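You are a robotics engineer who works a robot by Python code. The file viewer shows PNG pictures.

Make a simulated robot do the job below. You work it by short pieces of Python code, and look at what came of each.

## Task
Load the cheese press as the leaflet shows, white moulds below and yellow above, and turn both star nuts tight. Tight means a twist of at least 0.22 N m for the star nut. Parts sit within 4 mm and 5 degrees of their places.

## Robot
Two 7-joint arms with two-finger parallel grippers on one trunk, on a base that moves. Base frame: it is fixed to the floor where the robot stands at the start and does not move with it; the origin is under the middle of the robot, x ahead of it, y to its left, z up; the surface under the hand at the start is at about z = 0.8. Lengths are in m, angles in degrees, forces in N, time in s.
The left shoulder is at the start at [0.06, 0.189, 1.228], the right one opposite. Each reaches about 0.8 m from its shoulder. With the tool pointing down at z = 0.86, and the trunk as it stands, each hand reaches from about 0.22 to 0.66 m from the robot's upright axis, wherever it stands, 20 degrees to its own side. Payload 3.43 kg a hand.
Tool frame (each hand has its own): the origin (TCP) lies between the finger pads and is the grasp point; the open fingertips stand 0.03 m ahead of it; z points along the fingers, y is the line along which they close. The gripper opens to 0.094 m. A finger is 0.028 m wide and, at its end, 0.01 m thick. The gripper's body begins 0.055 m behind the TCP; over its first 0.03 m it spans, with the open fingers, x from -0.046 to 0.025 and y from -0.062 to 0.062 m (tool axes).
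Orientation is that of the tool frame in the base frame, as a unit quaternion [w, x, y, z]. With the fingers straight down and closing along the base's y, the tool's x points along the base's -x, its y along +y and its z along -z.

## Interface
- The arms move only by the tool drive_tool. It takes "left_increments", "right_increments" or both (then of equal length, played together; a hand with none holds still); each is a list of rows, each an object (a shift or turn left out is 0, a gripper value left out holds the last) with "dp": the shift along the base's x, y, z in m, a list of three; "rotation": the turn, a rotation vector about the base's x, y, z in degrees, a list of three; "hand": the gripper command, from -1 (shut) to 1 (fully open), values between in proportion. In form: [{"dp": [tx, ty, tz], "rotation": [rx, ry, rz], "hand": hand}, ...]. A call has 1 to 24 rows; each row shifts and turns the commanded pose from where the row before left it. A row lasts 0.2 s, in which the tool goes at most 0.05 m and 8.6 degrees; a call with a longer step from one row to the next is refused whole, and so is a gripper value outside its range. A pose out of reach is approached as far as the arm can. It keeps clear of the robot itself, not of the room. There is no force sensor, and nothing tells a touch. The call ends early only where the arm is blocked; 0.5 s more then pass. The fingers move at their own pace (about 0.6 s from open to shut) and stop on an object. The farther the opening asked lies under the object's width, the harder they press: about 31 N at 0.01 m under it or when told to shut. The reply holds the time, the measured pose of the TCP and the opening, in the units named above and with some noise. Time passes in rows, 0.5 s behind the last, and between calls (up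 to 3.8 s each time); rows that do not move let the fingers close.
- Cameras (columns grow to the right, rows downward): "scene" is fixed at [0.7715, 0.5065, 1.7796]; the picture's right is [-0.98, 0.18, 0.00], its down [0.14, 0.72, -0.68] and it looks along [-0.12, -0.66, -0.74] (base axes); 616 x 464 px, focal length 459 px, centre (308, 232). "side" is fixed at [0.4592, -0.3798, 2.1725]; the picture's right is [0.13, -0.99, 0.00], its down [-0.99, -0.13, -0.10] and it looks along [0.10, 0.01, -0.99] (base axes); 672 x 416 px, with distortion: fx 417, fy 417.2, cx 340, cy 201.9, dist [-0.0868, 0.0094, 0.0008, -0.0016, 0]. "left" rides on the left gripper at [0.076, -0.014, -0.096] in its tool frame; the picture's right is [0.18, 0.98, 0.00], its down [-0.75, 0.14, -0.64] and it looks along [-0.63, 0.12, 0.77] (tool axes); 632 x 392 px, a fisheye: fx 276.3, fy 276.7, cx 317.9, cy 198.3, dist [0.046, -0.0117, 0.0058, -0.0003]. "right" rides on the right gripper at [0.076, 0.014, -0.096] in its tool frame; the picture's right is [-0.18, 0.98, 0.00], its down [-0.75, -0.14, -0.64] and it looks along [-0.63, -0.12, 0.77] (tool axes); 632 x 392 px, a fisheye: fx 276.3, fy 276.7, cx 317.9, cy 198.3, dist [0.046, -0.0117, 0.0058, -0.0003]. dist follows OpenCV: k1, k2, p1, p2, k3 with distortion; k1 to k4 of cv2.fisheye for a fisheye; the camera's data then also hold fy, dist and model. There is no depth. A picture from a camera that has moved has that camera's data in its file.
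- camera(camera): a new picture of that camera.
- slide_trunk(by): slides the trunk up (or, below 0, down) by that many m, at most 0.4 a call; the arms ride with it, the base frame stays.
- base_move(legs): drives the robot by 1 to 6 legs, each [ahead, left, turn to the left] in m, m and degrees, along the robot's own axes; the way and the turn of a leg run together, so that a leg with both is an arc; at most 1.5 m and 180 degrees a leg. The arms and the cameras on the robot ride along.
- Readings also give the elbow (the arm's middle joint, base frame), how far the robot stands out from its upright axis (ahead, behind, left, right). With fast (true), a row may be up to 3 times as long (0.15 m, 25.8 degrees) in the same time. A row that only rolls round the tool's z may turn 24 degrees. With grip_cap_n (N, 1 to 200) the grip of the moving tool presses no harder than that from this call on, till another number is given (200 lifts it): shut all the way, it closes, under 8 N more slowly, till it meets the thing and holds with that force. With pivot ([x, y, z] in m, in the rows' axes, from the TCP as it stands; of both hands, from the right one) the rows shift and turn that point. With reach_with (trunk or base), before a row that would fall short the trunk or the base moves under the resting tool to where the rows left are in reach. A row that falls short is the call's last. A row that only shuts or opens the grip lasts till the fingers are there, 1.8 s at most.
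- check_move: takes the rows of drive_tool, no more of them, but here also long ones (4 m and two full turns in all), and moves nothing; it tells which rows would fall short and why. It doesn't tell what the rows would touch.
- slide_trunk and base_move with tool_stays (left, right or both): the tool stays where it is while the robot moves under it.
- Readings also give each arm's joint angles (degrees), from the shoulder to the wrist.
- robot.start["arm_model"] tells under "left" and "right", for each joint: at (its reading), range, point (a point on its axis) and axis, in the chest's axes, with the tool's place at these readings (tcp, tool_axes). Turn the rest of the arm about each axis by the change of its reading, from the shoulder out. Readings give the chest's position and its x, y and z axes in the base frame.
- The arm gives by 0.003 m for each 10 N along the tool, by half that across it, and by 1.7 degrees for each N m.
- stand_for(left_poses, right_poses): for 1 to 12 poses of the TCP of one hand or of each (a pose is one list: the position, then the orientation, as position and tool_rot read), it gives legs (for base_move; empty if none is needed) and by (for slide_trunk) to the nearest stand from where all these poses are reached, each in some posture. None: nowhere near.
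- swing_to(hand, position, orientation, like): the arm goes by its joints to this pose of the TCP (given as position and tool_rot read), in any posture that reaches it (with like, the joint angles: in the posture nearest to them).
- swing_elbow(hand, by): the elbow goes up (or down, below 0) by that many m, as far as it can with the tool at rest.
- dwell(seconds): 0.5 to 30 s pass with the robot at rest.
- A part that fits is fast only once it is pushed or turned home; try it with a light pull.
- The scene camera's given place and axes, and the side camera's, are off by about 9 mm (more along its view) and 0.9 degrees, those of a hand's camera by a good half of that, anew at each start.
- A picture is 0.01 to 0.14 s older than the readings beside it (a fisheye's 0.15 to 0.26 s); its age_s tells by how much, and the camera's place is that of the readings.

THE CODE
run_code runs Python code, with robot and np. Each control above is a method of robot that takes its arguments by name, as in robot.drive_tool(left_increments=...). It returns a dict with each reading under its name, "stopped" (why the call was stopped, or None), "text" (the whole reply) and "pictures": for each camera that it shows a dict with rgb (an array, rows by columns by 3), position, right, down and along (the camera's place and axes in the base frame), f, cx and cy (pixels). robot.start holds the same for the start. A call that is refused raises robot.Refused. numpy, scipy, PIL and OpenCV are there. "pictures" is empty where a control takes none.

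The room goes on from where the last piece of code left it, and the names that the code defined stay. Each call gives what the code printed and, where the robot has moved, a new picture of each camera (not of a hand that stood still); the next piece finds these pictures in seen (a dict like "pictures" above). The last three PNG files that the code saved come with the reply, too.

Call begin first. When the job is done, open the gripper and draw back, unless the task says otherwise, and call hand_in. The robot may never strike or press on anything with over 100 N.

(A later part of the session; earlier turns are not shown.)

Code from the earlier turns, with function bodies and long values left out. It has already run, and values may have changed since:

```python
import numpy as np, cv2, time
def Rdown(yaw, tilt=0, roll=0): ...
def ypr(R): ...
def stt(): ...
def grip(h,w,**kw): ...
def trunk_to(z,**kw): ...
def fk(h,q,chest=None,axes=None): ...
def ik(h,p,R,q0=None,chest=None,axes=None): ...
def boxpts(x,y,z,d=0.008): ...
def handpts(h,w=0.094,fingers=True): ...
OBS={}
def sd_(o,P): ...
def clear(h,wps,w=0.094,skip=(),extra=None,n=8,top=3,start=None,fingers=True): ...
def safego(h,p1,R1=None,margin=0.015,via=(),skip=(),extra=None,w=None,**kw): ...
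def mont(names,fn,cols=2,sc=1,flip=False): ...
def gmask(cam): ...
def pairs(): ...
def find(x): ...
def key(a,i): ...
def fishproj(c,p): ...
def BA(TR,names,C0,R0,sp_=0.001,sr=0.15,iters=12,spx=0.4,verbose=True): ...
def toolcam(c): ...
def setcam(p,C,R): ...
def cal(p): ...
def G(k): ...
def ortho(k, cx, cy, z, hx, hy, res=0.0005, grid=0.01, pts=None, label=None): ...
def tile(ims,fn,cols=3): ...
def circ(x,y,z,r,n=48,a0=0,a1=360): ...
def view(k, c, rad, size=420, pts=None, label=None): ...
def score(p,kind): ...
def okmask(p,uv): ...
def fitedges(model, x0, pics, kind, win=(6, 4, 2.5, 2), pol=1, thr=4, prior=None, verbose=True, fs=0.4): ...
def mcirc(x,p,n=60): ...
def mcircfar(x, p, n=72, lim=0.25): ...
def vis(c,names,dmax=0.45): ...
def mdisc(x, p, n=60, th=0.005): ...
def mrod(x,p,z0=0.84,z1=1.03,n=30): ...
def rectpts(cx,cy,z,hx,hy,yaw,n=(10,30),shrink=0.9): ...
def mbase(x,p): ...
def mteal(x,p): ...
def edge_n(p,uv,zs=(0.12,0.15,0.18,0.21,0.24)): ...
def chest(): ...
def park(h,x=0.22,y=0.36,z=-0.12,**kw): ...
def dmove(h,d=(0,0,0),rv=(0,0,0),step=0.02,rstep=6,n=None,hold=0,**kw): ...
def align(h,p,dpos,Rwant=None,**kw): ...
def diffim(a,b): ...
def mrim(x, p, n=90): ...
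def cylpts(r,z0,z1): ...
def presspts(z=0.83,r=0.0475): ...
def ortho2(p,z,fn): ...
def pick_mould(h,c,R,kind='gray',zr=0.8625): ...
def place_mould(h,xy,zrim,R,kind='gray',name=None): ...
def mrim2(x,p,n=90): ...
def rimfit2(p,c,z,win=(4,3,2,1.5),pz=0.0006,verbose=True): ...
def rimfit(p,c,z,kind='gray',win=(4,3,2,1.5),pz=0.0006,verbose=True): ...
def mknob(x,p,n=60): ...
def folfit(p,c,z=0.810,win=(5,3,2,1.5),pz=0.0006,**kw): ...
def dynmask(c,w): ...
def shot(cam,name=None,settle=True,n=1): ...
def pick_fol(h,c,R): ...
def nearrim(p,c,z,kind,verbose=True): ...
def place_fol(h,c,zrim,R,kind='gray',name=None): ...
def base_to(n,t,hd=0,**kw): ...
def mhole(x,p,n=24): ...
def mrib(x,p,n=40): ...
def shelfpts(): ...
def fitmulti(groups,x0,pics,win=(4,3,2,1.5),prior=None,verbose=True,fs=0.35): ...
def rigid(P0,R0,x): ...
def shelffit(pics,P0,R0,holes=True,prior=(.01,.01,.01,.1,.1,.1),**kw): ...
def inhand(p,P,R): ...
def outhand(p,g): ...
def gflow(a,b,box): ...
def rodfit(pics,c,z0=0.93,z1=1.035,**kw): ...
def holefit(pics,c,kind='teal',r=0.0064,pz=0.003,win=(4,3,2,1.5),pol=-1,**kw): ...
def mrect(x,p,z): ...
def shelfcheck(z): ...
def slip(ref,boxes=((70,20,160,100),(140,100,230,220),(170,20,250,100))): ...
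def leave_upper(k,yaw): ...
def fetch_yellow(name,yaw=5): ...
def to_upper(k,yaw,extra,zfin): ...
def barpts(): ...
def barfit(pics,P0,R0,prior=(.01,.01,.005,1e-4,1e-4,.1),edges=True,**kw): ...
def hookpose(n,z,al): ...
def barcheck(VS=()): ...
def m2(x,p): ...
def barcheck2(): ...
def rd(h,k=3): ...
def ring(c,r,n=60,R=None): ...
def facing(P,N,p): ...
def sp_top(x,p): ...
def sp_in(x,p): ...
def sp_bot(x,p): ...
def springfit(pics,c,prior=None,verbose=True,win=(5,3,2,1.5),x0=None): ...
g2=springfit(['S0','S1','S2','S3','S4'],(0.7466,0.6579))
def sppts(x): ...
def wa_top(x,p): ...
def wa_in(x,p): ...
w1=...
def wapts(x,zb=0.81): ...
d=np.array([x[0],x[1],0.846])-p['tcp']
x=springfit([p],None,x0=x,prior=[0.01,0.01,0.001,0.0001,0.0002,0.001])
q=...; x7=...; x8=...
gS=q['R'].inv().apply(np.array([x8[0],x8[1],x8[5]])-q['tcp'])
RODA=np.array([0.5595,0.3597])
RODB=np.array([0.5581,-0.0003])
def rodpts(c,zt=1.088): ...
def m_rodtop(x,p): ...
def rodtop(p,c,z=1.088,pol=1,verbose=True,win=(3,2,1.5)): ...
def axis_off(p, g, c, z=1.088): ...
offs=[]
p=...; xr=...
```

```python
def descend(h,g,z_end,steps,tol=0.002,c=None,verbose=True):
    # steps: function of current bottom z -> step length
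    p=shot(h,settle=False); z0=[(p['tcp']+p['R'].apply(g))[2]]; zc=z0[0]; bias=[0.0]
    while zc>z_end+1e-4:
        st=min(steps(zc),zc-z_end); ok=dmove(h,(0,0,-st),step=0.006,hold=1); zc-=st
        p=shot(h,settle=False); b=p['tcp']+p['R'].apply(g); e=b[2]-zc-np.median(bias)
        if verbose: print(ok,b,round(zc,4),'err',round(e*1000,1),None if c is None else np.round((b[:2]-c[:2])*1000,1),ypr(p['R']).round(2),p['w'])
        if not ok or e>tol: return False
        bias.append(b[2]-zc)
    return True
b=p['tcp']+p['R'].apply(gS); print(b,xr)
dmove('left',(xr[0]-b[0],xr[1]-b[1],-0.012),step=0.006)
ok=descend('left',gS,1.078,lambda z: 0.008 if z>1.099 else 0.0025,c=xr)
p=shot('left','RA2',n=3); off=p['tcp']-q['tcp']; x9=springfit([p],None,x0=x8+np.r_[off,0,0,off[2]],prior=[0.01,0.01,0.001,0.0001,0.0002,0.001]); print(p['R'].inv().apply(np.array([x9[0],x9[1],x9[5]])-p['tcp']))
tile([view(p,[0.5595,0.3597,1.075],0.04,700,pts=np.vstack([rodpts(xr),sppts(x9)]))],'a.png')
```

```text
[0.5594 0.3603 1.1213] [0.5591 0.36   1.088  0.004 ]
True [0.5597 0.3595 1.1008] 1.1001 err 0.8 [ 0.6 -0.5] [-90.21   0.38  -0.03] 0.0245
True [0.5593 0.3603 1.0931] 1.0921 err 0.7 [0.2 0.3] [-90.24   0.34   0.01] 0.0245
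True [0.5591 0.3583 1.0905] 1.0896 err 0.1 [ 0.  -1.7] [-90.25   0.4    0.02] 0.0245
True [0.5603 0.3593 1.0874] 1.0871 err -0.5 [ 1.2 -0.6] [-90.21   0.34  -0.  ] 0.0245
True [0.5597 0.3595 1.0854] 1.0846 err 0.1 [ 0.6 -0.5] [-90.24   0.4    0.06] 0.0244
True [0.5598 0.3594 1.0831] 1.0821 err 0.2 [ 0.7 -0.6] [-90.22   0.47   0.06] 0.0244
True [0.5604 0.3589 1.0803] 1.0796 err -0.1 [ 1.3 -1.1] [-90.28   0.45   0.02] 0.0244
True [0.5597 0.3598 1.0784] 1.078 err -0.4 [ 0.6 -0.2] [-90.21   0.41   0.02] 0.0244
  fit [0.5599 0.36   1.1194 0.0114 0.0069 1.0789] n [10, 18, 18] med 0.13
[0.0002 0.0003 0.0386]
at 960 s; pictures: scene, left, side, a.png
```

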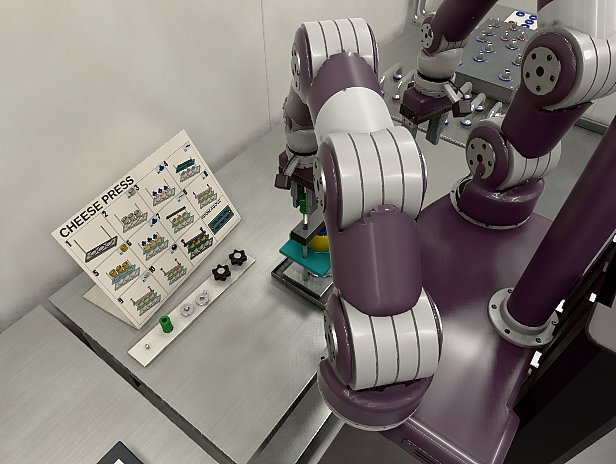

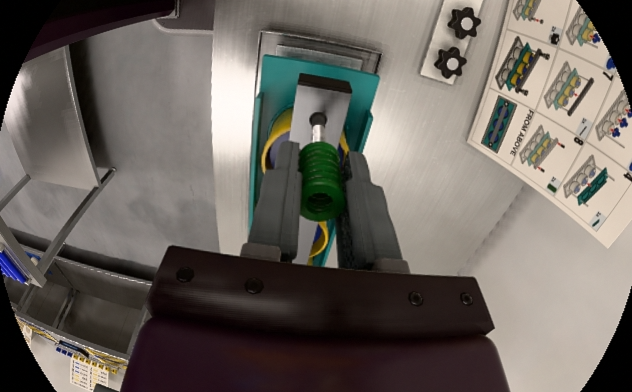

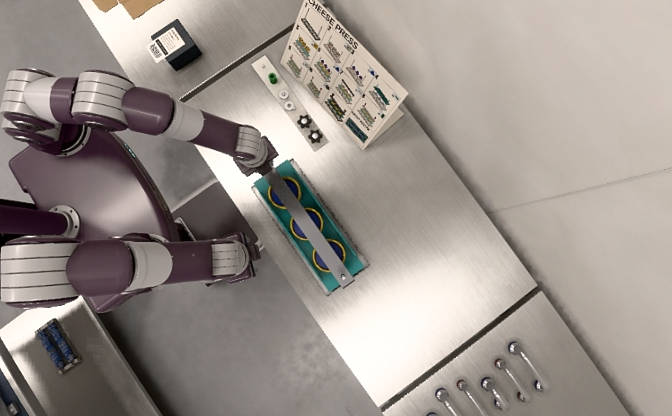

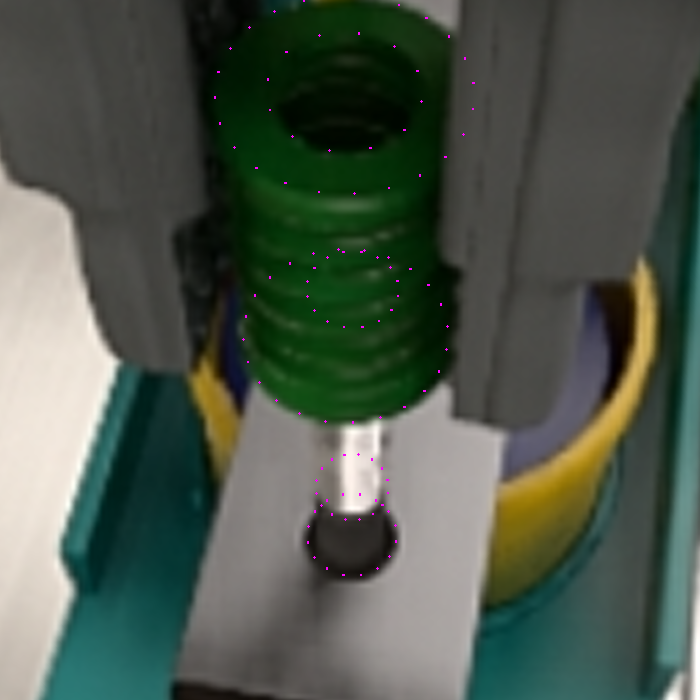

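```python
dmove('left',(-0.0005,0.0003,0),n=1)
ok=descend('left',gS,1.0245,lambda z: 0.006 if z>1.049 else 0.003,c=xr)
p=shot('left','RA3',n=3); off=p['tcp']-q['tcp']; x9=springfit([p],None,x0=x8+np.r_[off,0,0,off[2]],prior=[0.01,0.01,0.001,0.0001,0.0002,0.001]); print(p['R'].inv().apply(np.array([x9[0],x9[1],x9[5]])-p['tcp']))
ims=[view(p,[0.5595,0.3597,1.05],0.04,520,pts=np.vstack([rodpts(xr),sppts(x9)]))]
if ok:
    grip('left',0.045); dmove('left',(0,0,0.075),step=0.02)
    p=shot('left','RA4',n=3); xs=springfit([p],None,x0=[xr[0],xr[1],1.064,0.012,0.0064,1.0245],prior=[0.01,0.01,0.002,0.0001,0.0002,0.002]); xr=rodtop(p,RODA)
    ims.append(view(p,[0.5595,0.3597,1.05],0.04,520,pts=np.vstack([rodpts(xr),sppts(xs)])))
tile(ims,'a.png'); stt()
```

```text
True [0.5589 0.3599 1.0726] 1.0725 err 0.2 [-0.2 -0. ] [-90.23   0.35   0.  ] 0.0244
True [0.5592 0.3596 1.0672] 1.0665 err 0.7 [ 0.2 -0.3] [-90.25   0.37   0.03] 0.0244
True [0.5599 0.3598 1.06  ] 1.0605 err -0.6 [ 0.8 -0.2] [-90.23   0.45   0.04] 0.0244
True [0.5603 0.3602 1.0553] 1.0545 err 0.8 [1.2 0.2] [-90.17   0.45  -0.01] 0.0244
True [0.5607 0.3614 1.0499] 1.0485 err 1.3 [1.6 1.5] [-90.18   0.39  -0.05] 0.0244
True [0.5601 0.3603 1.046 ] 1.0455 err 0.1 [1.  0.3] [-90.28   0.46   0.01] 0.0244
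True [0.5606 0.3597 1.043 ] 1.0425 err -0.1 [ 1.5 -0.3] [-90.23   0.38  -0.01] 0.0244
True [0.5586 0.359  1.0418] 1.0395 err 1.7 [-0.4 -1. ] [-90.22   0.41   0.02] 0.0244
True [0.5593 0.3592 1.0375] 1.0365 err 0.5 [ 0.2 -0.7] [-90.21   0.37   0.02] 0.0244
True [0.5598 0.359  1.0341] 1.0335 err 0.0 [ 0.7 -0.9] [-90.23   0.4   -0.03] 0.0244
True [0.5596 0.3591 1.0316] 1.0305 err 0.4 [ 0.5 -0.9] [-90.19   0.42  -0.01] 0.0244
True [0.5597 0.3599 1.0279] 1.0275 err -0.3 [ 0.6 -0. ] [-90.2    0.41   0.05] 0.0244
True [0.5595 0.3587 1.0247] 1.0245 err -0.5 [ 0.4 -1.3] [-90.16   0.39   0.07] 0.0244
  fit [0.5596 0.3588 1.0658 0.0114 0.0068 1.0247] n [4, 9, 18] med 0.18
[0.0003 0.0003 0.0389]
  fit [0.5589 0.3606 1.0647 0.0122 0.0071 1.0258] n [26, 21, 23] med 0.15
  fit [0.5591 0.3601 1.088  0.004 ] n [32] med 0.1
left [0.5571 0.3596 1.1395] [-90.18   0.32  -0.13] w 0.0445 [-42.9, 34.7, 26.3, 78.2, 0.4, 40.5, -47.4]
right [0.4102 0.1767 1.2299] [-20.16   0.25   0.03] w 0.0618 [31.8, -13.4, 29.7, 132.0, 0.0, 31.4, -11.9]
chest [0.1699 0.4783 1.3495] hd -0.4 t 971.9 stopped None
at 972 s; pictures: scene, left, side, a.png
```

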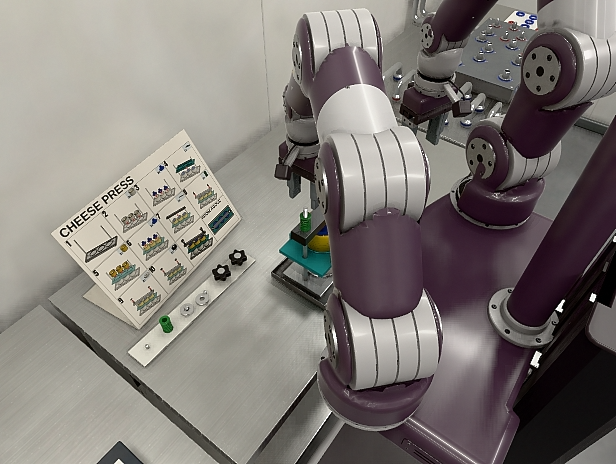

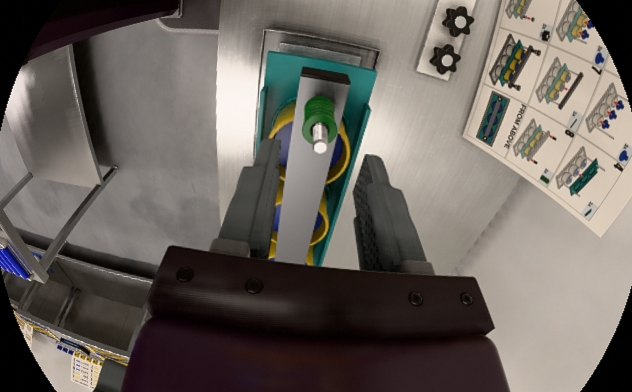

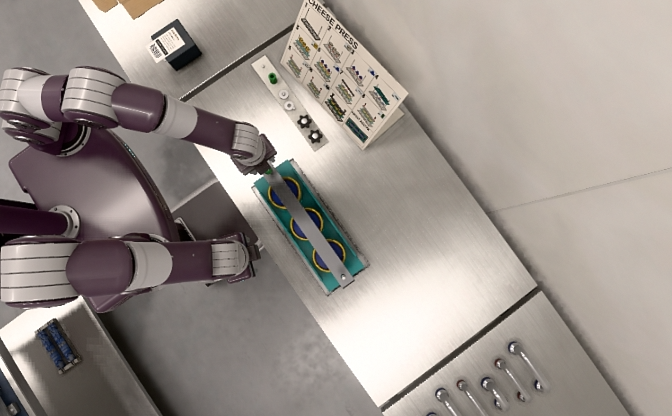

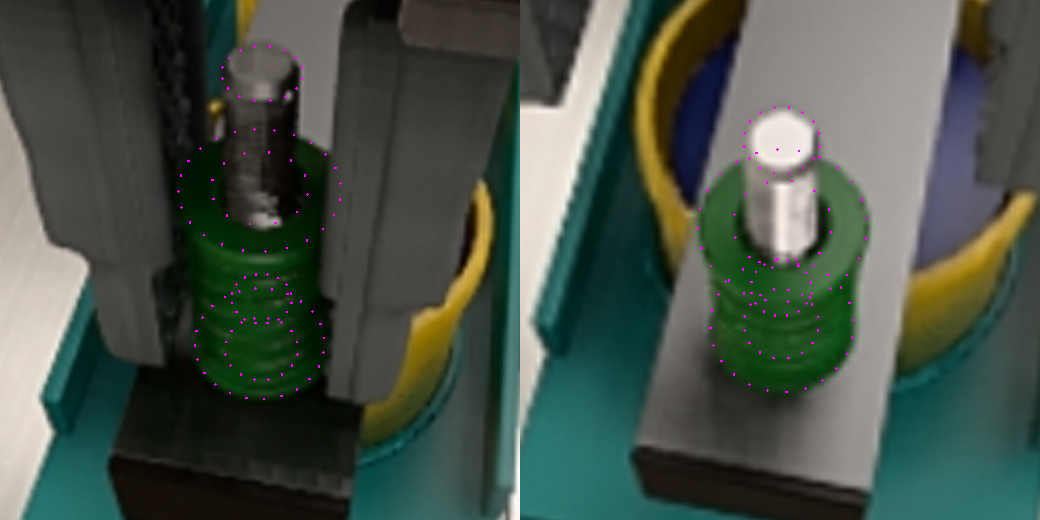

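```python
RODA=np.array([0.5591,0.3600])
OBS['SA']=('cyl',RODA[0],RODA[1],0.0125,0.8,1.065)
dmove('left',(0,0,0.04)); 
print(safego('left',np.array([0.66,0.62,1.18]),Rdown(-90))); trunk_to(1.24)
grip('left',0.05)
print(safego('left',np.array([0.735,0.655,0.95]),Rdown(-90)))
print(safego('left',np.array([g2[0],g2[1],0.895]),Rdown(-90),margin=0.01))
p=shot('left','S5',n=3)
x=springfit([p],None,x0=g2,prior=[0.01,0.01,0.0003,0.0001,0.0002,0.0003]); print(x-g2, p['tcp'],ypr(p['R']))
ims=[view(p,[g2[0],g2[1],0.835],0.04,520,pts=sppts(x))]
if np.abs(x-g2)[:2].max()<0.003:
    d=np.array([x[0],x[1],0.846])-p['tcp']; print(d)
    print(dmove('left',d,rv=0.7*(Rdown(-90)*p['R'].inv()).as_rotvec(degrees=True),step=0.012))
    p=shot('left','S6',n=3); x=springfit([p],None,x0=x,prior=[0.01,0.01,0.001,0.0001,0.0002,0.001]); print(x,p['tcp'],x[:2]-p['tcp'][:2])
    if np.abs(x[:2]-p['tcp'][:2]).max()<0.002:
        if np.abs(x[:2]-p['tcp'][:2]).max()>0.0006: dmove('left',np.r_[x[:2]-p['tcp'][:2],0],n=1,hold=1)
        grip('left',0.0,grip_cap_n=15); dmove('left',(0,0,0),n=3)
        p=shot('left','S7',n=3); x7=springfit([p],None,x0=x,prior=[0.01,0.01,0.001,0.0001,0.0002,0.001]); print(p['w'],x7,p['tcp'])
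        dmove('left',(0,0,0.024),step=0.006); dmove('left',(0,0,0.056),step=0.02)
        q=shot('left','S8',n=3)
        off=q['tcp']-p['tcp']; x8=springfit([q],None,x0=x7+np.r_[off,0,0,off[2]],prior=[0.01,0.01,0.001,0.0001,0.0002,0.001]); print(q['w'],x8,q['tcp'])
        gS=q['R'].inv().apply(np.array([x8[0],x8[1],x8[5]])-q['tcp']); print('bottom in tool',gS)
        ims+=[view(p,[x7[0],x7[1],0.835],0.04,520,pts=sppts(x7)),view(q,[x8[0],x8[1],x8[2]-0.015],0.04,520,pts=sppts(x8))]
tile(ims,'a.png'); stt()
```

```text
True
True
True
  fit [0.7453 0.6565 0.8475 0.0121 0.0066 0.8086] n [35, 30, 23] med 0.12
[-0.0004 -0.0004  0.0001  0.      0.0003 -0.    ] [0.7453 0.6581 0.894 ] [-89.8021   0.1355  -0.0509]
[-0.     -0.0016 -0.048 ]
True
  fit [0.745  0.657  0.8474 0.0121 0.0063 0.8088] n [35, 26, 23] med 0.11
[0.745  0.657  0.8474 0.0121 0.0063 0.8088] [0.7449 0.6575 0.847 ] [ 0.0001 -0.0005]
  fit [0.7447 0.6571 0.8471 0.012  0.006  0.8082] n [15, 15, 18] med 0.11
0.0246 [0.7447 0.6571 0.8471 0.012  0.006  0.8082] [0.7445 0.6576 0.8461]
  fit [0.7457 0.6559 0.9282 0.012  0.0061 0.8895] n [15, 20, 18] med 0.11
0.0246 [0.7457 0.6559 0.9282 0.012  0.0061 0.8895] [0.7455 0.6565 0.9273]
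bottom in tool [-0.0005  0.0001  0.0378]
left [0.7446 0.6555 0.9262] [-90.18  -0.02   0.26] w 0.0246 [-1.1, 61.7, 19.8, 55.1, 0.0, 43.1, -88.7]
right [0.4104 0.1785 1.1196] [-20.16   0.32  -0.06] w 0.0618 [31.9, -13.7, 30.3, 131.9, 0.0, 31.2, -12.0]
chest [0.17   0.4792 1.2411] hd -0.4 t 989.4 stopped None
at 989 s; pictures: scene, right, left, side, a.png
```

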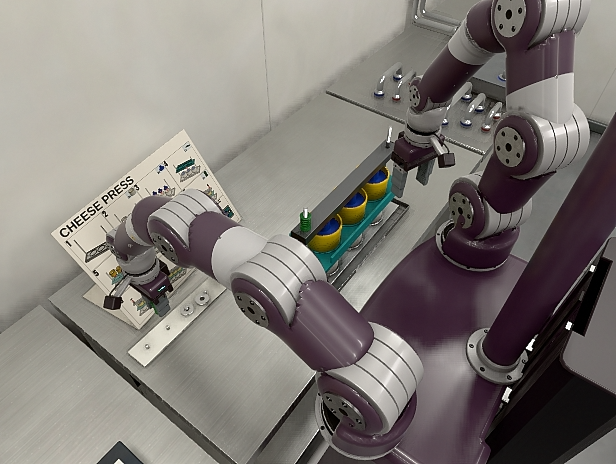

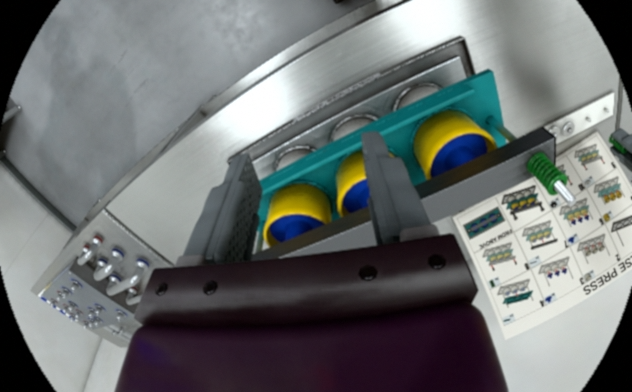

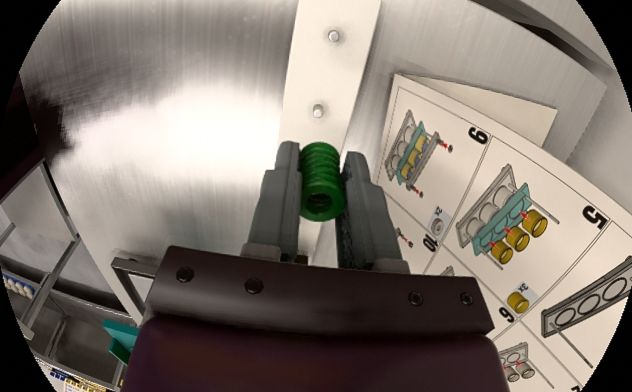

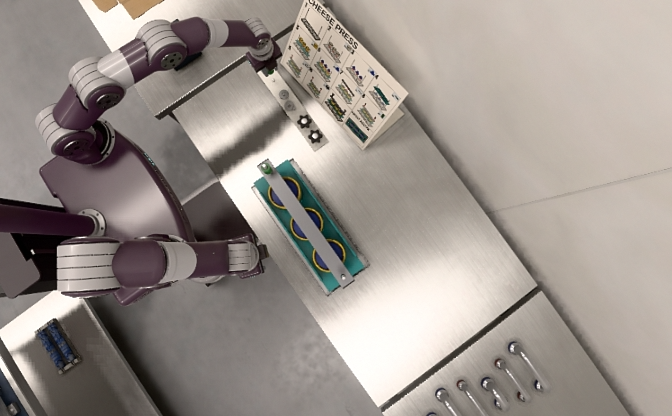

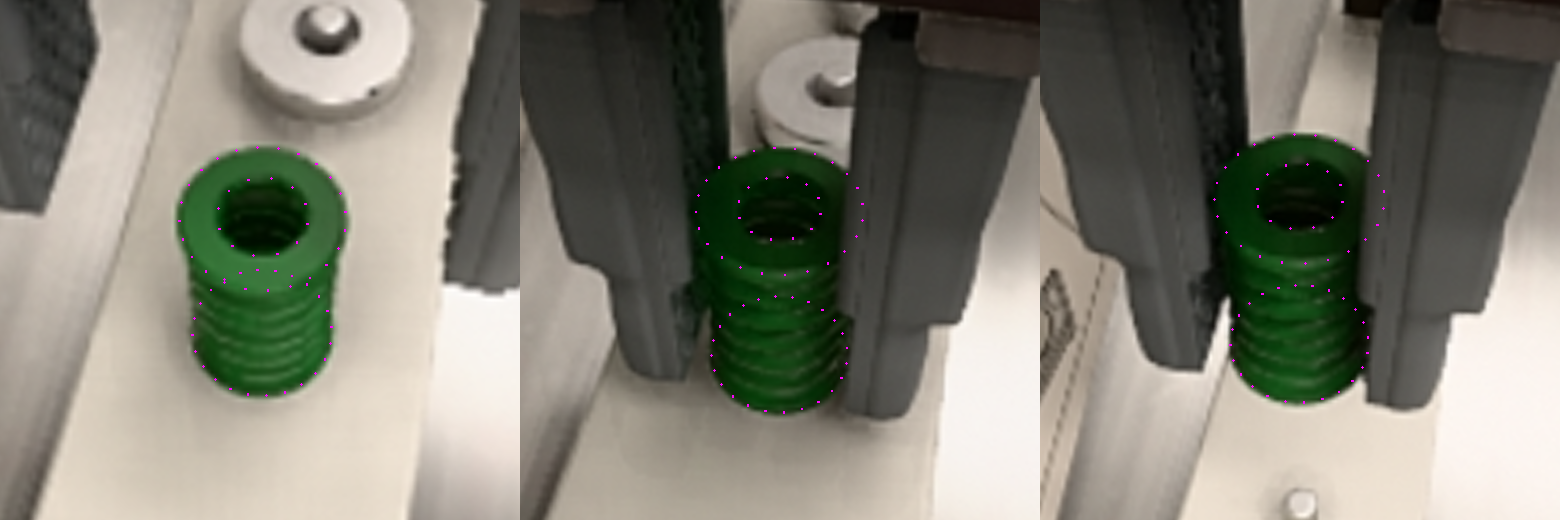

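```python
OBS.pop('G2')
print(safego('left',np.array([0.66,0.62,1.08]),Rdown(-90)))
trunk_to(1.35)
print(safego('left',np.array([0.56,0.45,1.20]),Rdown(-90)))
base_to(0.165,0.12,0); stt()
print(safego('left',np.array([RODB[0],RODB[1],1.16]),Rdown(-90)))
p=shot('left','RB0',n=3); xr=rodtop(p,RODB); print(axis_off(p,gS,xr),ypr(p['R'])); stt()
tile([view(p,[RODB[0],RODB[1],1.075],0.035,700,pts=np.vstack([rodpts(xr),ring(p['tcp']+p['R'].apply(gS),0.012,24)[0]]))],'a.png')
```

```text
True
True
left [0.5552 0.0916 1.2003] [-89.57   0.06  -0.15] w 0.0246 [-33.4, 18.6, 28.0, 91.6, -0.1, 41.8, -55.8]
right [ 0.4056 -0.1822  1.2285] [-20.16   0.25   0.03] w 0.0618 [31.8, -13.4, 29.8, 132.0, 0.0, 31.3, -11.9]
chest [0.1652 0.1217 1.3496] hd 0.0 t 999.1 stopped None
True
  fit [ 0.5572 -0.0007  1.088   0.0037] n [32] med 0.11
(array([-0.0012,  0.0012]), np.float64(1.1229126649284566)) [-89.9827  -0.2319   0.0201]
left [ 0.5578 -0.0018  1.1614] [-90.04  -0.26  -0.02] w 0.0246 [-43.0, 33.9, 24.7, 77.0, -0.2, 44.4, -46.7]
right [ 0.4061 -0.1802  1.2281] [-20.16   0.25   0.03] w 0.0618 [31.8, -13.4, 29.8, 132.0, 0.0, 31.3, -11.9]
chest [0.1654 0.1212 1.3496] hd 0.0 t 1000.9 stopped None
at 1001 s; pictures: scene, right, left, side, a.png
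```

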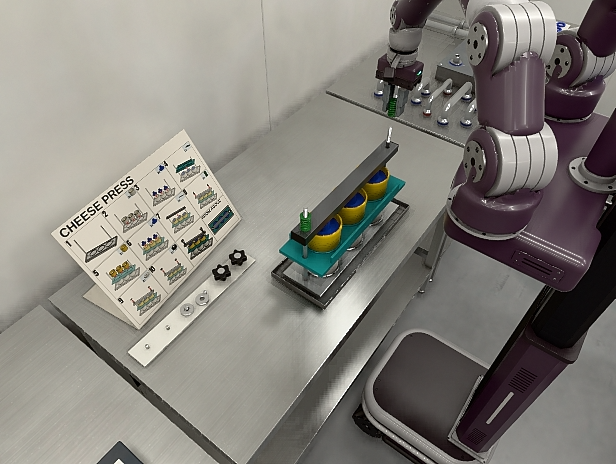

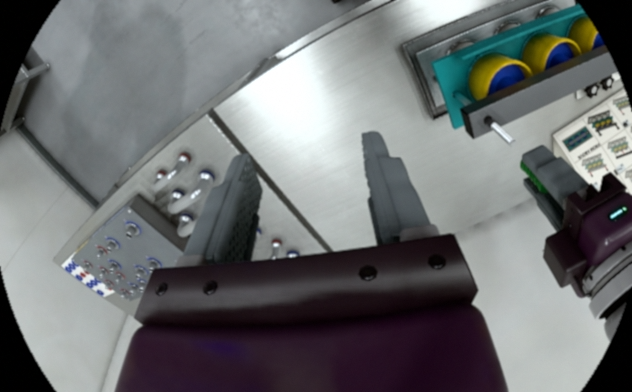

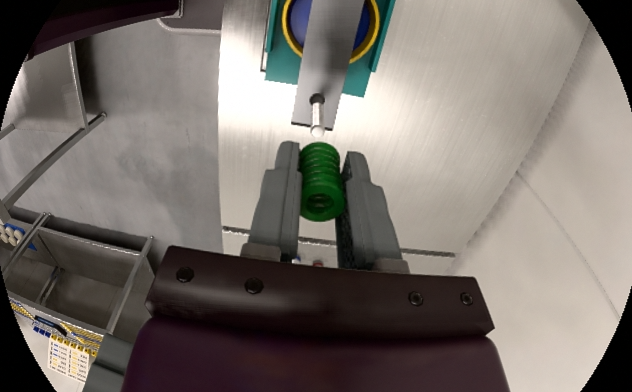

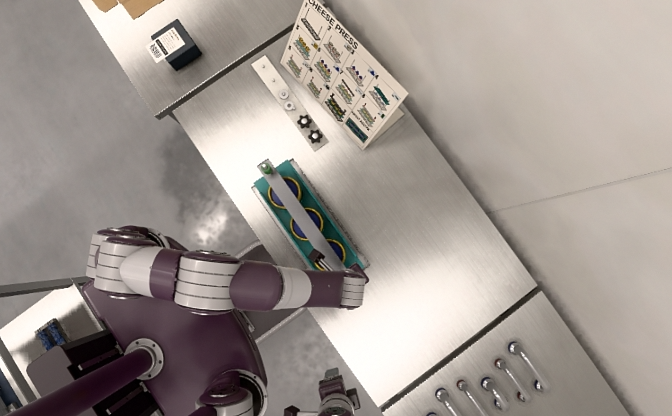

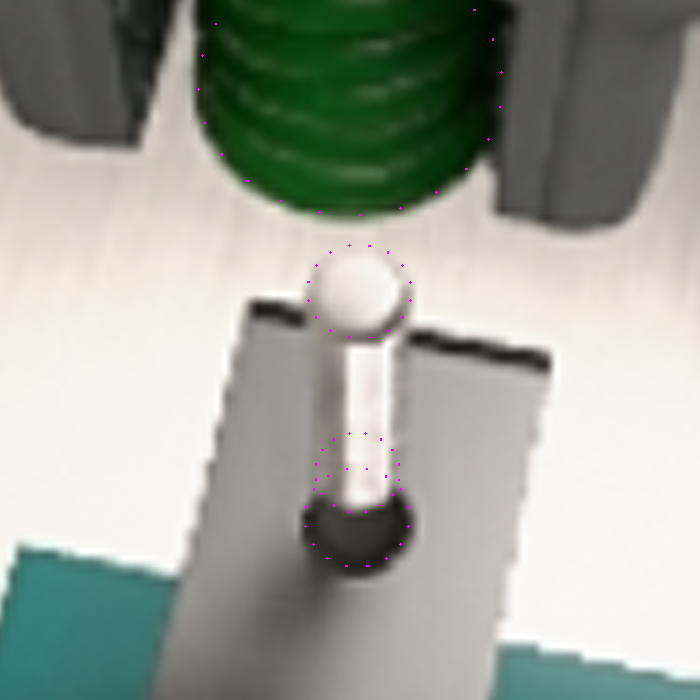

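```python
def centre_on(h,g,c,it=3,tol=0.0005,**kw):
    for i in range(it):
        p=shot(h,n=2); xr=rodtop(p,c,verbose=False,**kw); b=p['tcp']+p['R'].apply(g); o=xr[:2]-b[:2]; print('rod',xr,'off',(o*1000).round(2),ypr(p['R']).round(2),b[2].round(4))
        if np.abs(o).max()<tol or np.abs(o).max()>0.005: break
        dmove(h,np.r_[o*0.9,0],n=1,hold=1)
    return p,xr,o
p,xr,o=centre_on('left',gS,xr)
if np.abs(o).max()<0.0009:
    dmove('left',(0,0,-0.012),step=0.006)
    ok=descend('left',gS,1.078,lambda z: 0.008 if z>1.099 else 0.0025,c=xr)
p=shot('left','RB2',n=3); off=p['tcp']-q['tcp']; x9=springfit([p],None,x0=x8+np.r_[off,0,0,off[2]],prior=[0.01,0.01,0.001,0.0001,0.0002,0.001]); print(p['R'].inv().apply(np.array([x9[0],x9[1],x9[5]])-p['tcp']))
tile([view(p,[RODB[0],RODB[1],1.075],0.04,700,pts=np.vstack([rodpts(xr),sppts(x9)]))],'a.png')
```

```text
rod [ 0.5573 -0.0007  1.088   0.0037] off [-1.11  1.16] [-89.98  -0.23   0.02] 1.123
rod [ 0.5579 -0.0003  1.088   0.0037] off [-0.47  0.49] [-90.01  -0.24   0.  ] 1.1213
True [ 0.5577 -0.0005  1.1019] 1.1014 err 0.4 [-0.2 -0.3] [-89.97  -0.18   0.13] 0.0246
True [ 0.5579 -0.0003  1.0946] 1.0934 err 1.0 [-0.1 -0. ] [-89.98  -0.23   0.06] 0.0246
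True [0.5574 0.0003 1.0913] 1.0909 err -0.1 [-0.5  0.6] [-90.01  -0.19  -0.05] 0.0246
True [ 0.5586 -0.0008  1.0888] 1.0884 err -0.0 [ 0.7 -0.6] [-89.98  -0.17   0.08] 0.0246
True [ 0.5573 -0.0007  1.0857] 1.0859 err -0.6 [-0.6 -0.4] [-89.98  -0.22  -0.01] 0.0246
True [ 0.5576 -0.0007  1.0834] 1.0834 err -0.4 [-0.4 -0.4] [-89.96  -0.17   0.01] 0.0246
True [ 0.5575 -0.0002  1.0812] 1.0809 err -0.1 [-0.4  0.1] [-90.    -0.21   0.02] 0.0246
True [ 0.5587 -0.0004  1.0777] 1.0784 err -1.0 [ 0.8 -0.1] [-89.96  -0.19  -0.04] 0.0246
True [ 0.5587 -0.0003  1.0778] 1.078 err -0.4 [ 0.8 -0. ] [-89.96  -0.19  -0.05] 0.0246
  fit [0.5587 0.0004 1.1181 0.0112 0.0068 1.0772] n [16, 19, 18] med 0.22
[0.0001 0.0001 0.0384]
at 1010 s; pictures: scene, left, side, a.png
```

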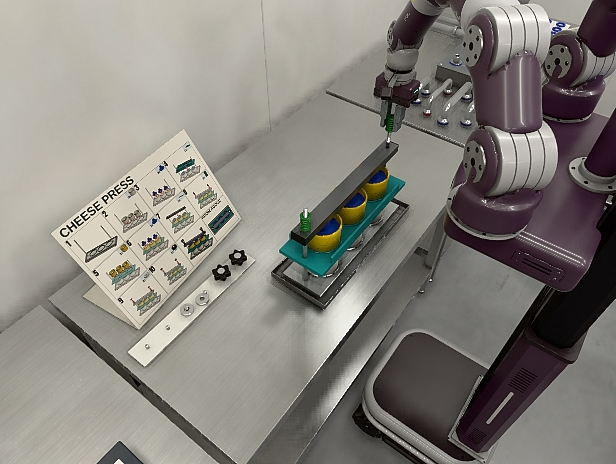

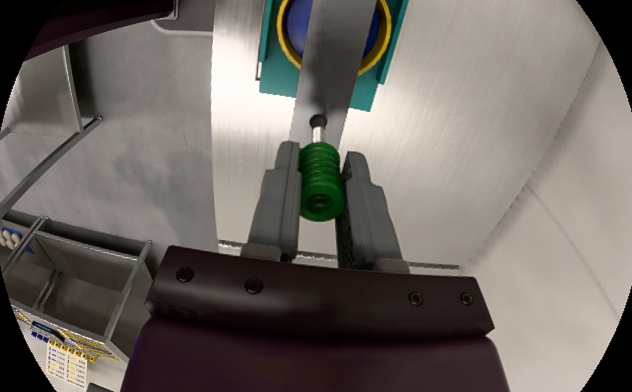

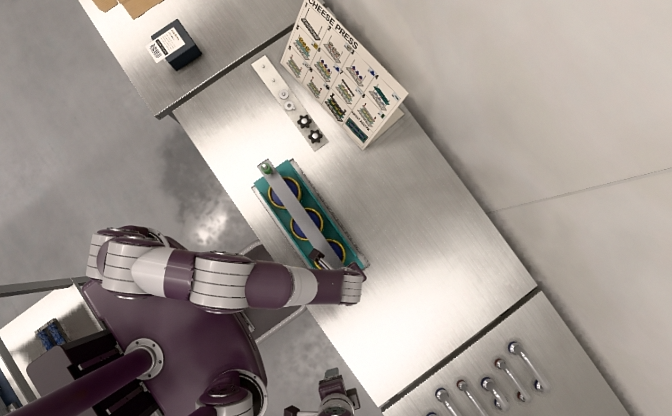

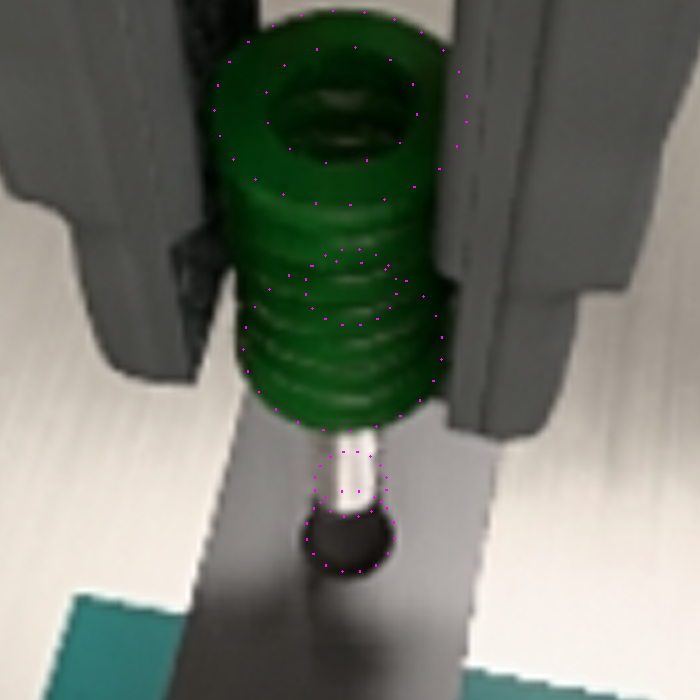

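```python
ok=descend('left',gS,1.0248,lambda z: 0.006 if z>1.049 else 0.003,c=xr,tol=0.0023)
p=shot('left','RB3',n=3); off=p['tcp']-q['tcp']; x9=springfit([p],None,x0=x8+np.r_[off,0,0,off[2]],prior=[0.01,0.01,0.001,0.0001,0.0002,0.001]); print(p['R'].inv().apply(np.array([x9[0],x9[1],x9[5]])-p['tcp']))
ims=[view(p,[RODB[0],RODB[1],1.05],0.04,520,pts=np.vstack([rodpts(xr),sppts(x9)]))]
if ok:
    grip('left',0.045); dmove('left',(0,0,0.075),step=0.02)
    p=shot('left','RB4',n=3); xs=springfit([p],None,x0=[xr[0],xr[1],1.064,0.012,0.0064,1.0245],prior=[0.01,0.01,0.002,0.0001,0.0002,0.002]); xr=rodtop(p,RODB)
    ims.append(view(p,[RODB[0],RODB[1],1.05],0.04,520,pts=np.vstack([rodpts(xr),sppts(xs)])))
tile(ims,'a.png'); stt()
```

```text
True [ 0.5585 -0.0003  1.0723] 1.0718 err 0.5 [ 0.6 -0. ] [-89.97  -0.21  -0.03] 0.0246
True [ 0.5576 -0.0007  1.0669] 1.0658 err 0.8 [-0.3 -0.5] [-89.96  -0.16   0.06] 0.0246
True [0.558  0.0007 1.0602] 1.0598 err -0.1 [0.1 1. ] [-89.97  -0.26   0.  ] 0.0246
True [0.558  0.0004 1.0536] 1.0538 err -0.7 [0.1 0.7] [-90.    -0.2    0.04] 0.0246
True [0.5581 0.001  1.048 ] 1.0478 err -0.2 [0.2 1.3] [-89.96  -0.19  -0.02] 0.0246
True [0.5582 0.0011 1.0449] 1.0448 err -0.2 [0.2 1.4] [-90.   -0.2   0. ] 0.0246
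True [0.5576 0.0007 1.0432] 1.0418 err 1.2 [-0.3  1. ] [-90.04  -0.23  -0.01] 0.0246
True [ 0.5581 -0.0001  1.0391] 1.0388 err 0.0 [0.2 0.2] [-89.99  -0.26   0.  ] 0.0246
True [0.5589 0.0012 1.0357] 1.0358 err -0.4 [1.  1.5] [-90.02  -0.21  -0.05] 0.0246
True [ 0.5597 -0.0003  1.0334] 1.0328 err 0.3 [1.8 0. ] [-90.01  -0.11   0.03] 0.0246
True [0.5583 0.0001 1.0306] 1.0298 err 0.5 [0.4 0.4] [-89.98  -0.21   0.12] 0.0246
True [0.5581 0.0001 1.0278] 1.0268 err 0.6 [0.1 0.4] [-89.99  -0.23  -0.02] 0.0246
True [ 0.5574 -0.0004  1.0252] 1.0248 err 0.0 [-0.6 -0.1] [-90.    -0.23  -0.01] 0.0246
  fit [0.5575 0.     1.0639 0.0122 0.0057 1.0259] n [5, 9, 18] med 0.12
[0.     0.0001 0.0373]
  fit [ 0.5571 -0.0002  1.0648  0.0121  0.0071  1.0252] n [25, 19, 23] med 0.14
  fit [ 0.5576 -0.0006  1.088   0.0039] n [32] med 0.13
left [0.5558 0.001  1.1365] [-90.04  -0.26  -0.02] w 0.0446 [-43.0, 35.7, 26.1, 76.9, -0.2, 41.3, -46.6]
right [ 0.406  -0.1799  1.2281] [-20.16   0.25   0.03] w 0.0618 [31.8, -13.4, 29.8, 132.0, 0.0, 31.3, -11.9]
chest [0.1654 0.1216 1.3498] hd 0.0 t 1020.3 stopped None
at 1020 s; pictures: scene, left, side, a.png
```

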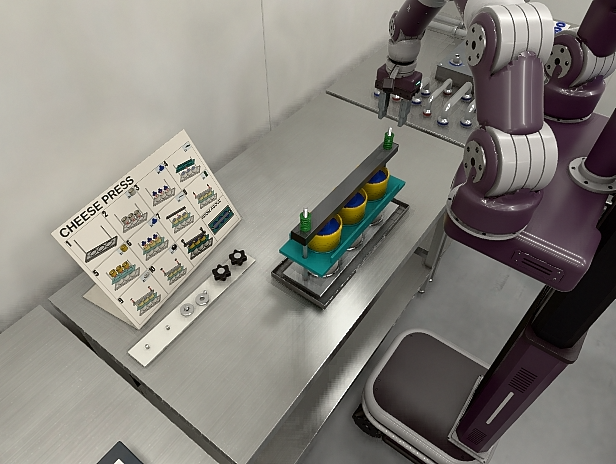

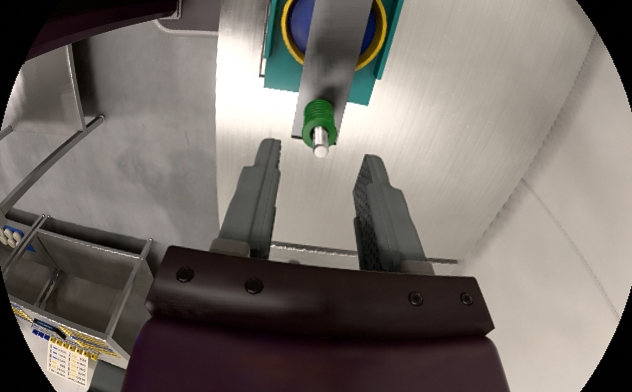

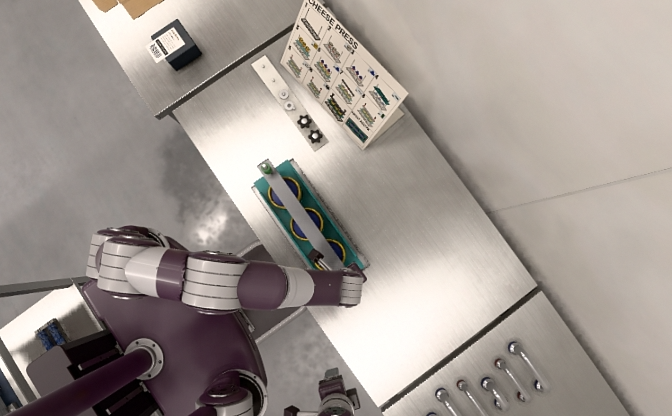

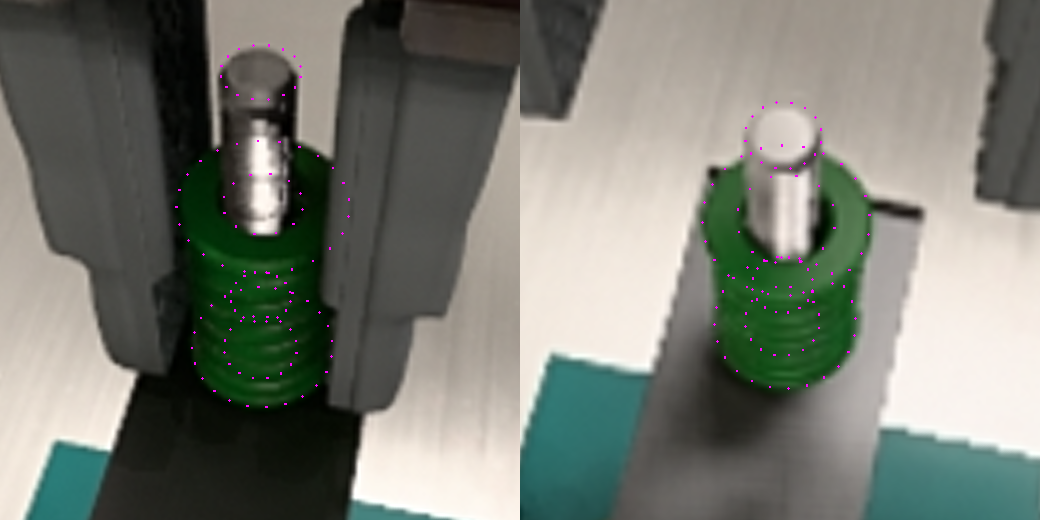

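```python
RODB=np.array([0.5577,-0.0005]); OBS['SB']=('cyl',RODB[0],RODB[1],0.0125,0.8,1.065)
dmove('left',(0,0,0.06))
print(safego('left',np.array([0.53,0.20,1.21]),Rdown(-90)))
base_to(0.172,0.41,0)
print(safego('left',np.array([0.66,0.60,1.18]),Rdown(-90))); trunk_to(1.24)
grip('left',0.054)
print(safego('left',np.array([0.735,0.595,0.95]),Rdown(-90)))
print(safego('left',np.array([w1[0],w1[1],0.875]),Rdown(-90),margin=0.01))
def wa_near(x,p):
    P,N=ring(x[:3],x[3]); return P,P+N*0.0005,facing(P,N,p)>0.3
def washfit(pics,x0,prior=(0.01,0.01,0.0003,0.0003,0.0003),**kw):
    return fitmulti([(wa_top,'gray',0,1.5),(wa_in,'gray',-1,3)],x0,pics,win=(4,3,2,1.5),prior=list(prior),**kw)
p=shot('left','W0',n=3); x=washfit([p],w1); print(x-w1,p['tcp'],ypr(p['R']))
tile([view(p,[w1[0],w1[1],0.815],0.035,700,pts=wapts(x,0.8085))],'a.png'); stt()
```

```text
True
True
True
True
  fit [0.7456 0.5948 0.8163 0.0162 0.0065] n [36, 30] med 0.13
[0.0003 0.0002 0.     0.0003 0.    ] [0.7469 0.5944 0.8763] [-89.9817  -0.0694  -0.0303]
left [0.7461 0.5948 0.8761] [-90.08  -0.11   0.04] w 0.0536 [-0.5, 70.4, 19.3, 49.0, 0.0, 41.2, -89.3]
right [0.4131 0.1097 1.1204] [-20.25   0.06  -0.1 ] w 0.0618 [32.0, -13.3, 30.3, 132.0, 0.0, 30.8, -12.1]
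chest [0.1719 0.4122 1.2419] hd -0.3 t 1034.2 stopped None
at 1034 s; pictures: scene, right, left, side, a.png
```

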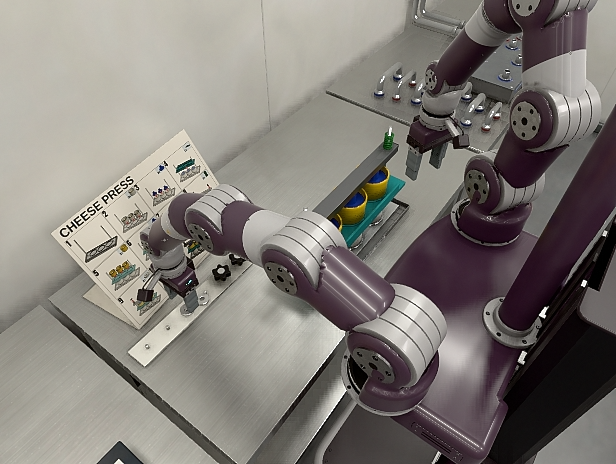

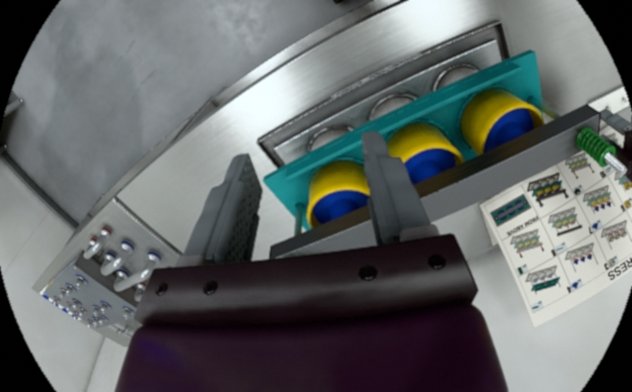

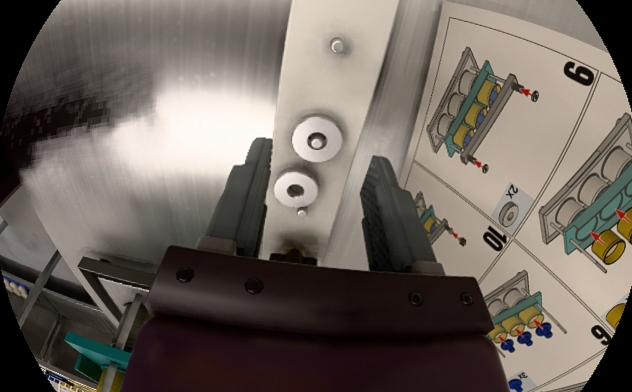

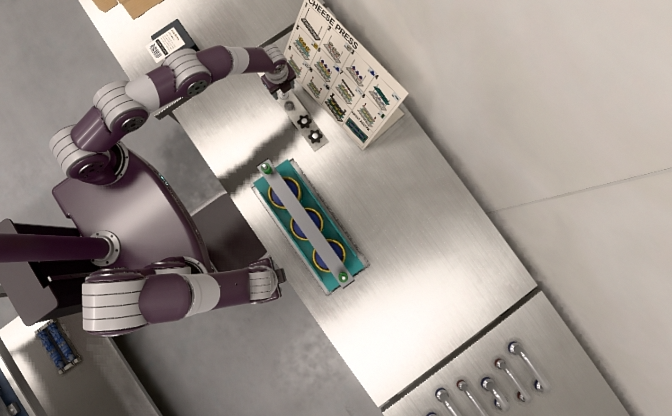

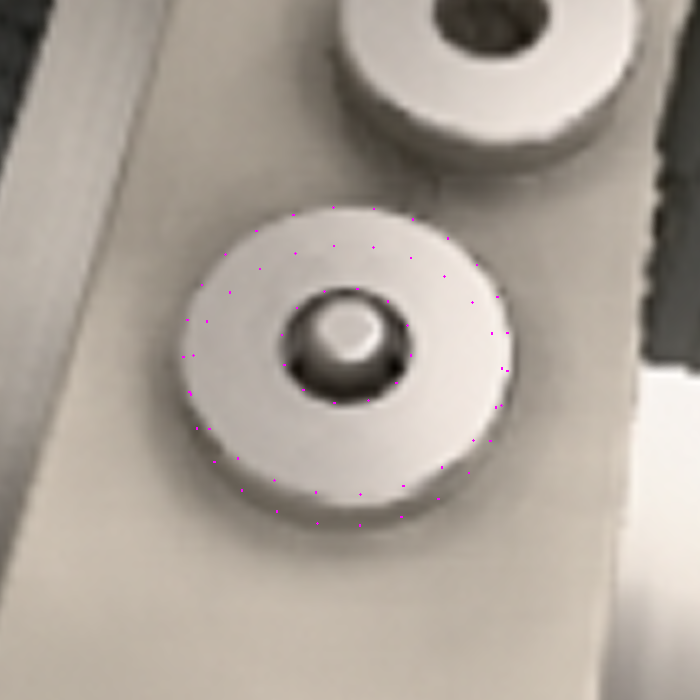

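```python
d=np.array([x[0],x[1],0.848])-p['tcp']; print(d)
dmove('left',d,step=0.012)
p=shot('left','W1',n=3); x=washfit([p],x,prior=(0.01,0.01,0.0005,0.0003,0.0003)); print(x,p['tcp'],x[:2]-p['tcp'][:2], 'rel z',p['tcp'][2]-x[2])
dz=(x[2]+0.0235)-p['tcp'][2]
dmove('left',np.r_[x[:2]-p['tcp'][:2],dz],step=0.003,hold=1)
p=shot('left','W2',n=3); x=washfit([p],x,prior=(0.01,0.01,0.0005,0.0003,0.0003)); print(x,p['tcp'],x[:2]-p['tcp'][:2], 'rel z',p['tcp'][2]-x[2])
ims=[view(p,[x[0],x[1],0.815],0.04,520,pts=wapts(x,0.8085))]
if np.abs(x[:2]-p['tcp'][:2]).max()<0.0015:
    grip('left',0.0,grip_cap_n=15); dmove('left',(0,0,0),n=3)
    p=shot('left','W3',n=3); x7=washfit([p],x,prior=(0.01,0.01,0.0005,0.0003,0.0003)); print(p['w'],x7,p['tcp'])
    dmove('left',(0,0,0.02),step=0.005)
    q=shot('left','W4',n=3); off=q['tcp']-p['tcp']; x8=washfit([q],x7+np.r_[off,0,0],prior=(0.01,0.01,0.0005,0.0003,0.0003)); print(q['w'],x8,q['tcp'])
    ims+=[view(p,[x7[0],x7[1],0.815],0.04,520,pts=wapts(x7,0.8085)),view(q,x8[:3],0.04,520,pts=wapts(x8,x8[2]-0.008))]
    print(p['R'].inv().apply(x7[:3]-p['tcp']),q['R'].inv().apply(x8[:3]-q['tcp']))
tile(ims,'a.png'); stt()
```

```text
[-0.0013  0.0003 -0.0283]
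  fit [0.7452 0.5951 0.8163 0.0162 0.0065] n [35, 30] med 0.11
[0.7452 0.5951 0.8163 0.0162 0.0065] [0.7453 0.5949 0.8477] [-0.      0.0002] rel z 0.03141929358668183
  fit [0.7456 0.5945 0.8163 0.0162 0.0065] n [35, 30] med 0.13
[0.7456 0.5945 0.8163 0.0162 0.0065] [0.7462 0.5933 0.8391] [-0.0006  0.0012] rel z 0.02286604103605938
  fit [0.7462 0.5947 0.8162 0.0161 0.0065] n [18, 29] med 0.12
0.0333 [0.7462 0.5947 0.8162 0.0161 0.0065] [0.7463 0.5938 0.8391]
  fit [0.7456 0.5959 0.8374 0.016  0.0065] n [17, 26] med 0.1
0.0333 [0.7456 0.5959 0.8374 0.016  0.0065] [0.7456 0.5948 0.8603]
[ 0.0008 -0.      0.0228] [ 0.001  -0.      0.0228]
left [0.7448 0.5937 0.86  ] [-90.08  -0.3   -0.13] w 0.0333 [-0.5, 73.3, 18.8, 47.1, -0.4, 40.8, -89.0]
right [0.4129 0.1097 1.1204] [-20.25   0.06  -0.1 ] w 0.0618 [32.0, -13.4, 30.3, 132.0, 0.0, 30.8, -12.1]
chest [0.1718 0.4123 1.2419] hd -0.3 t 1041.9 stopped None
at 1042 s; pictures: scene, left, side, a.png
```

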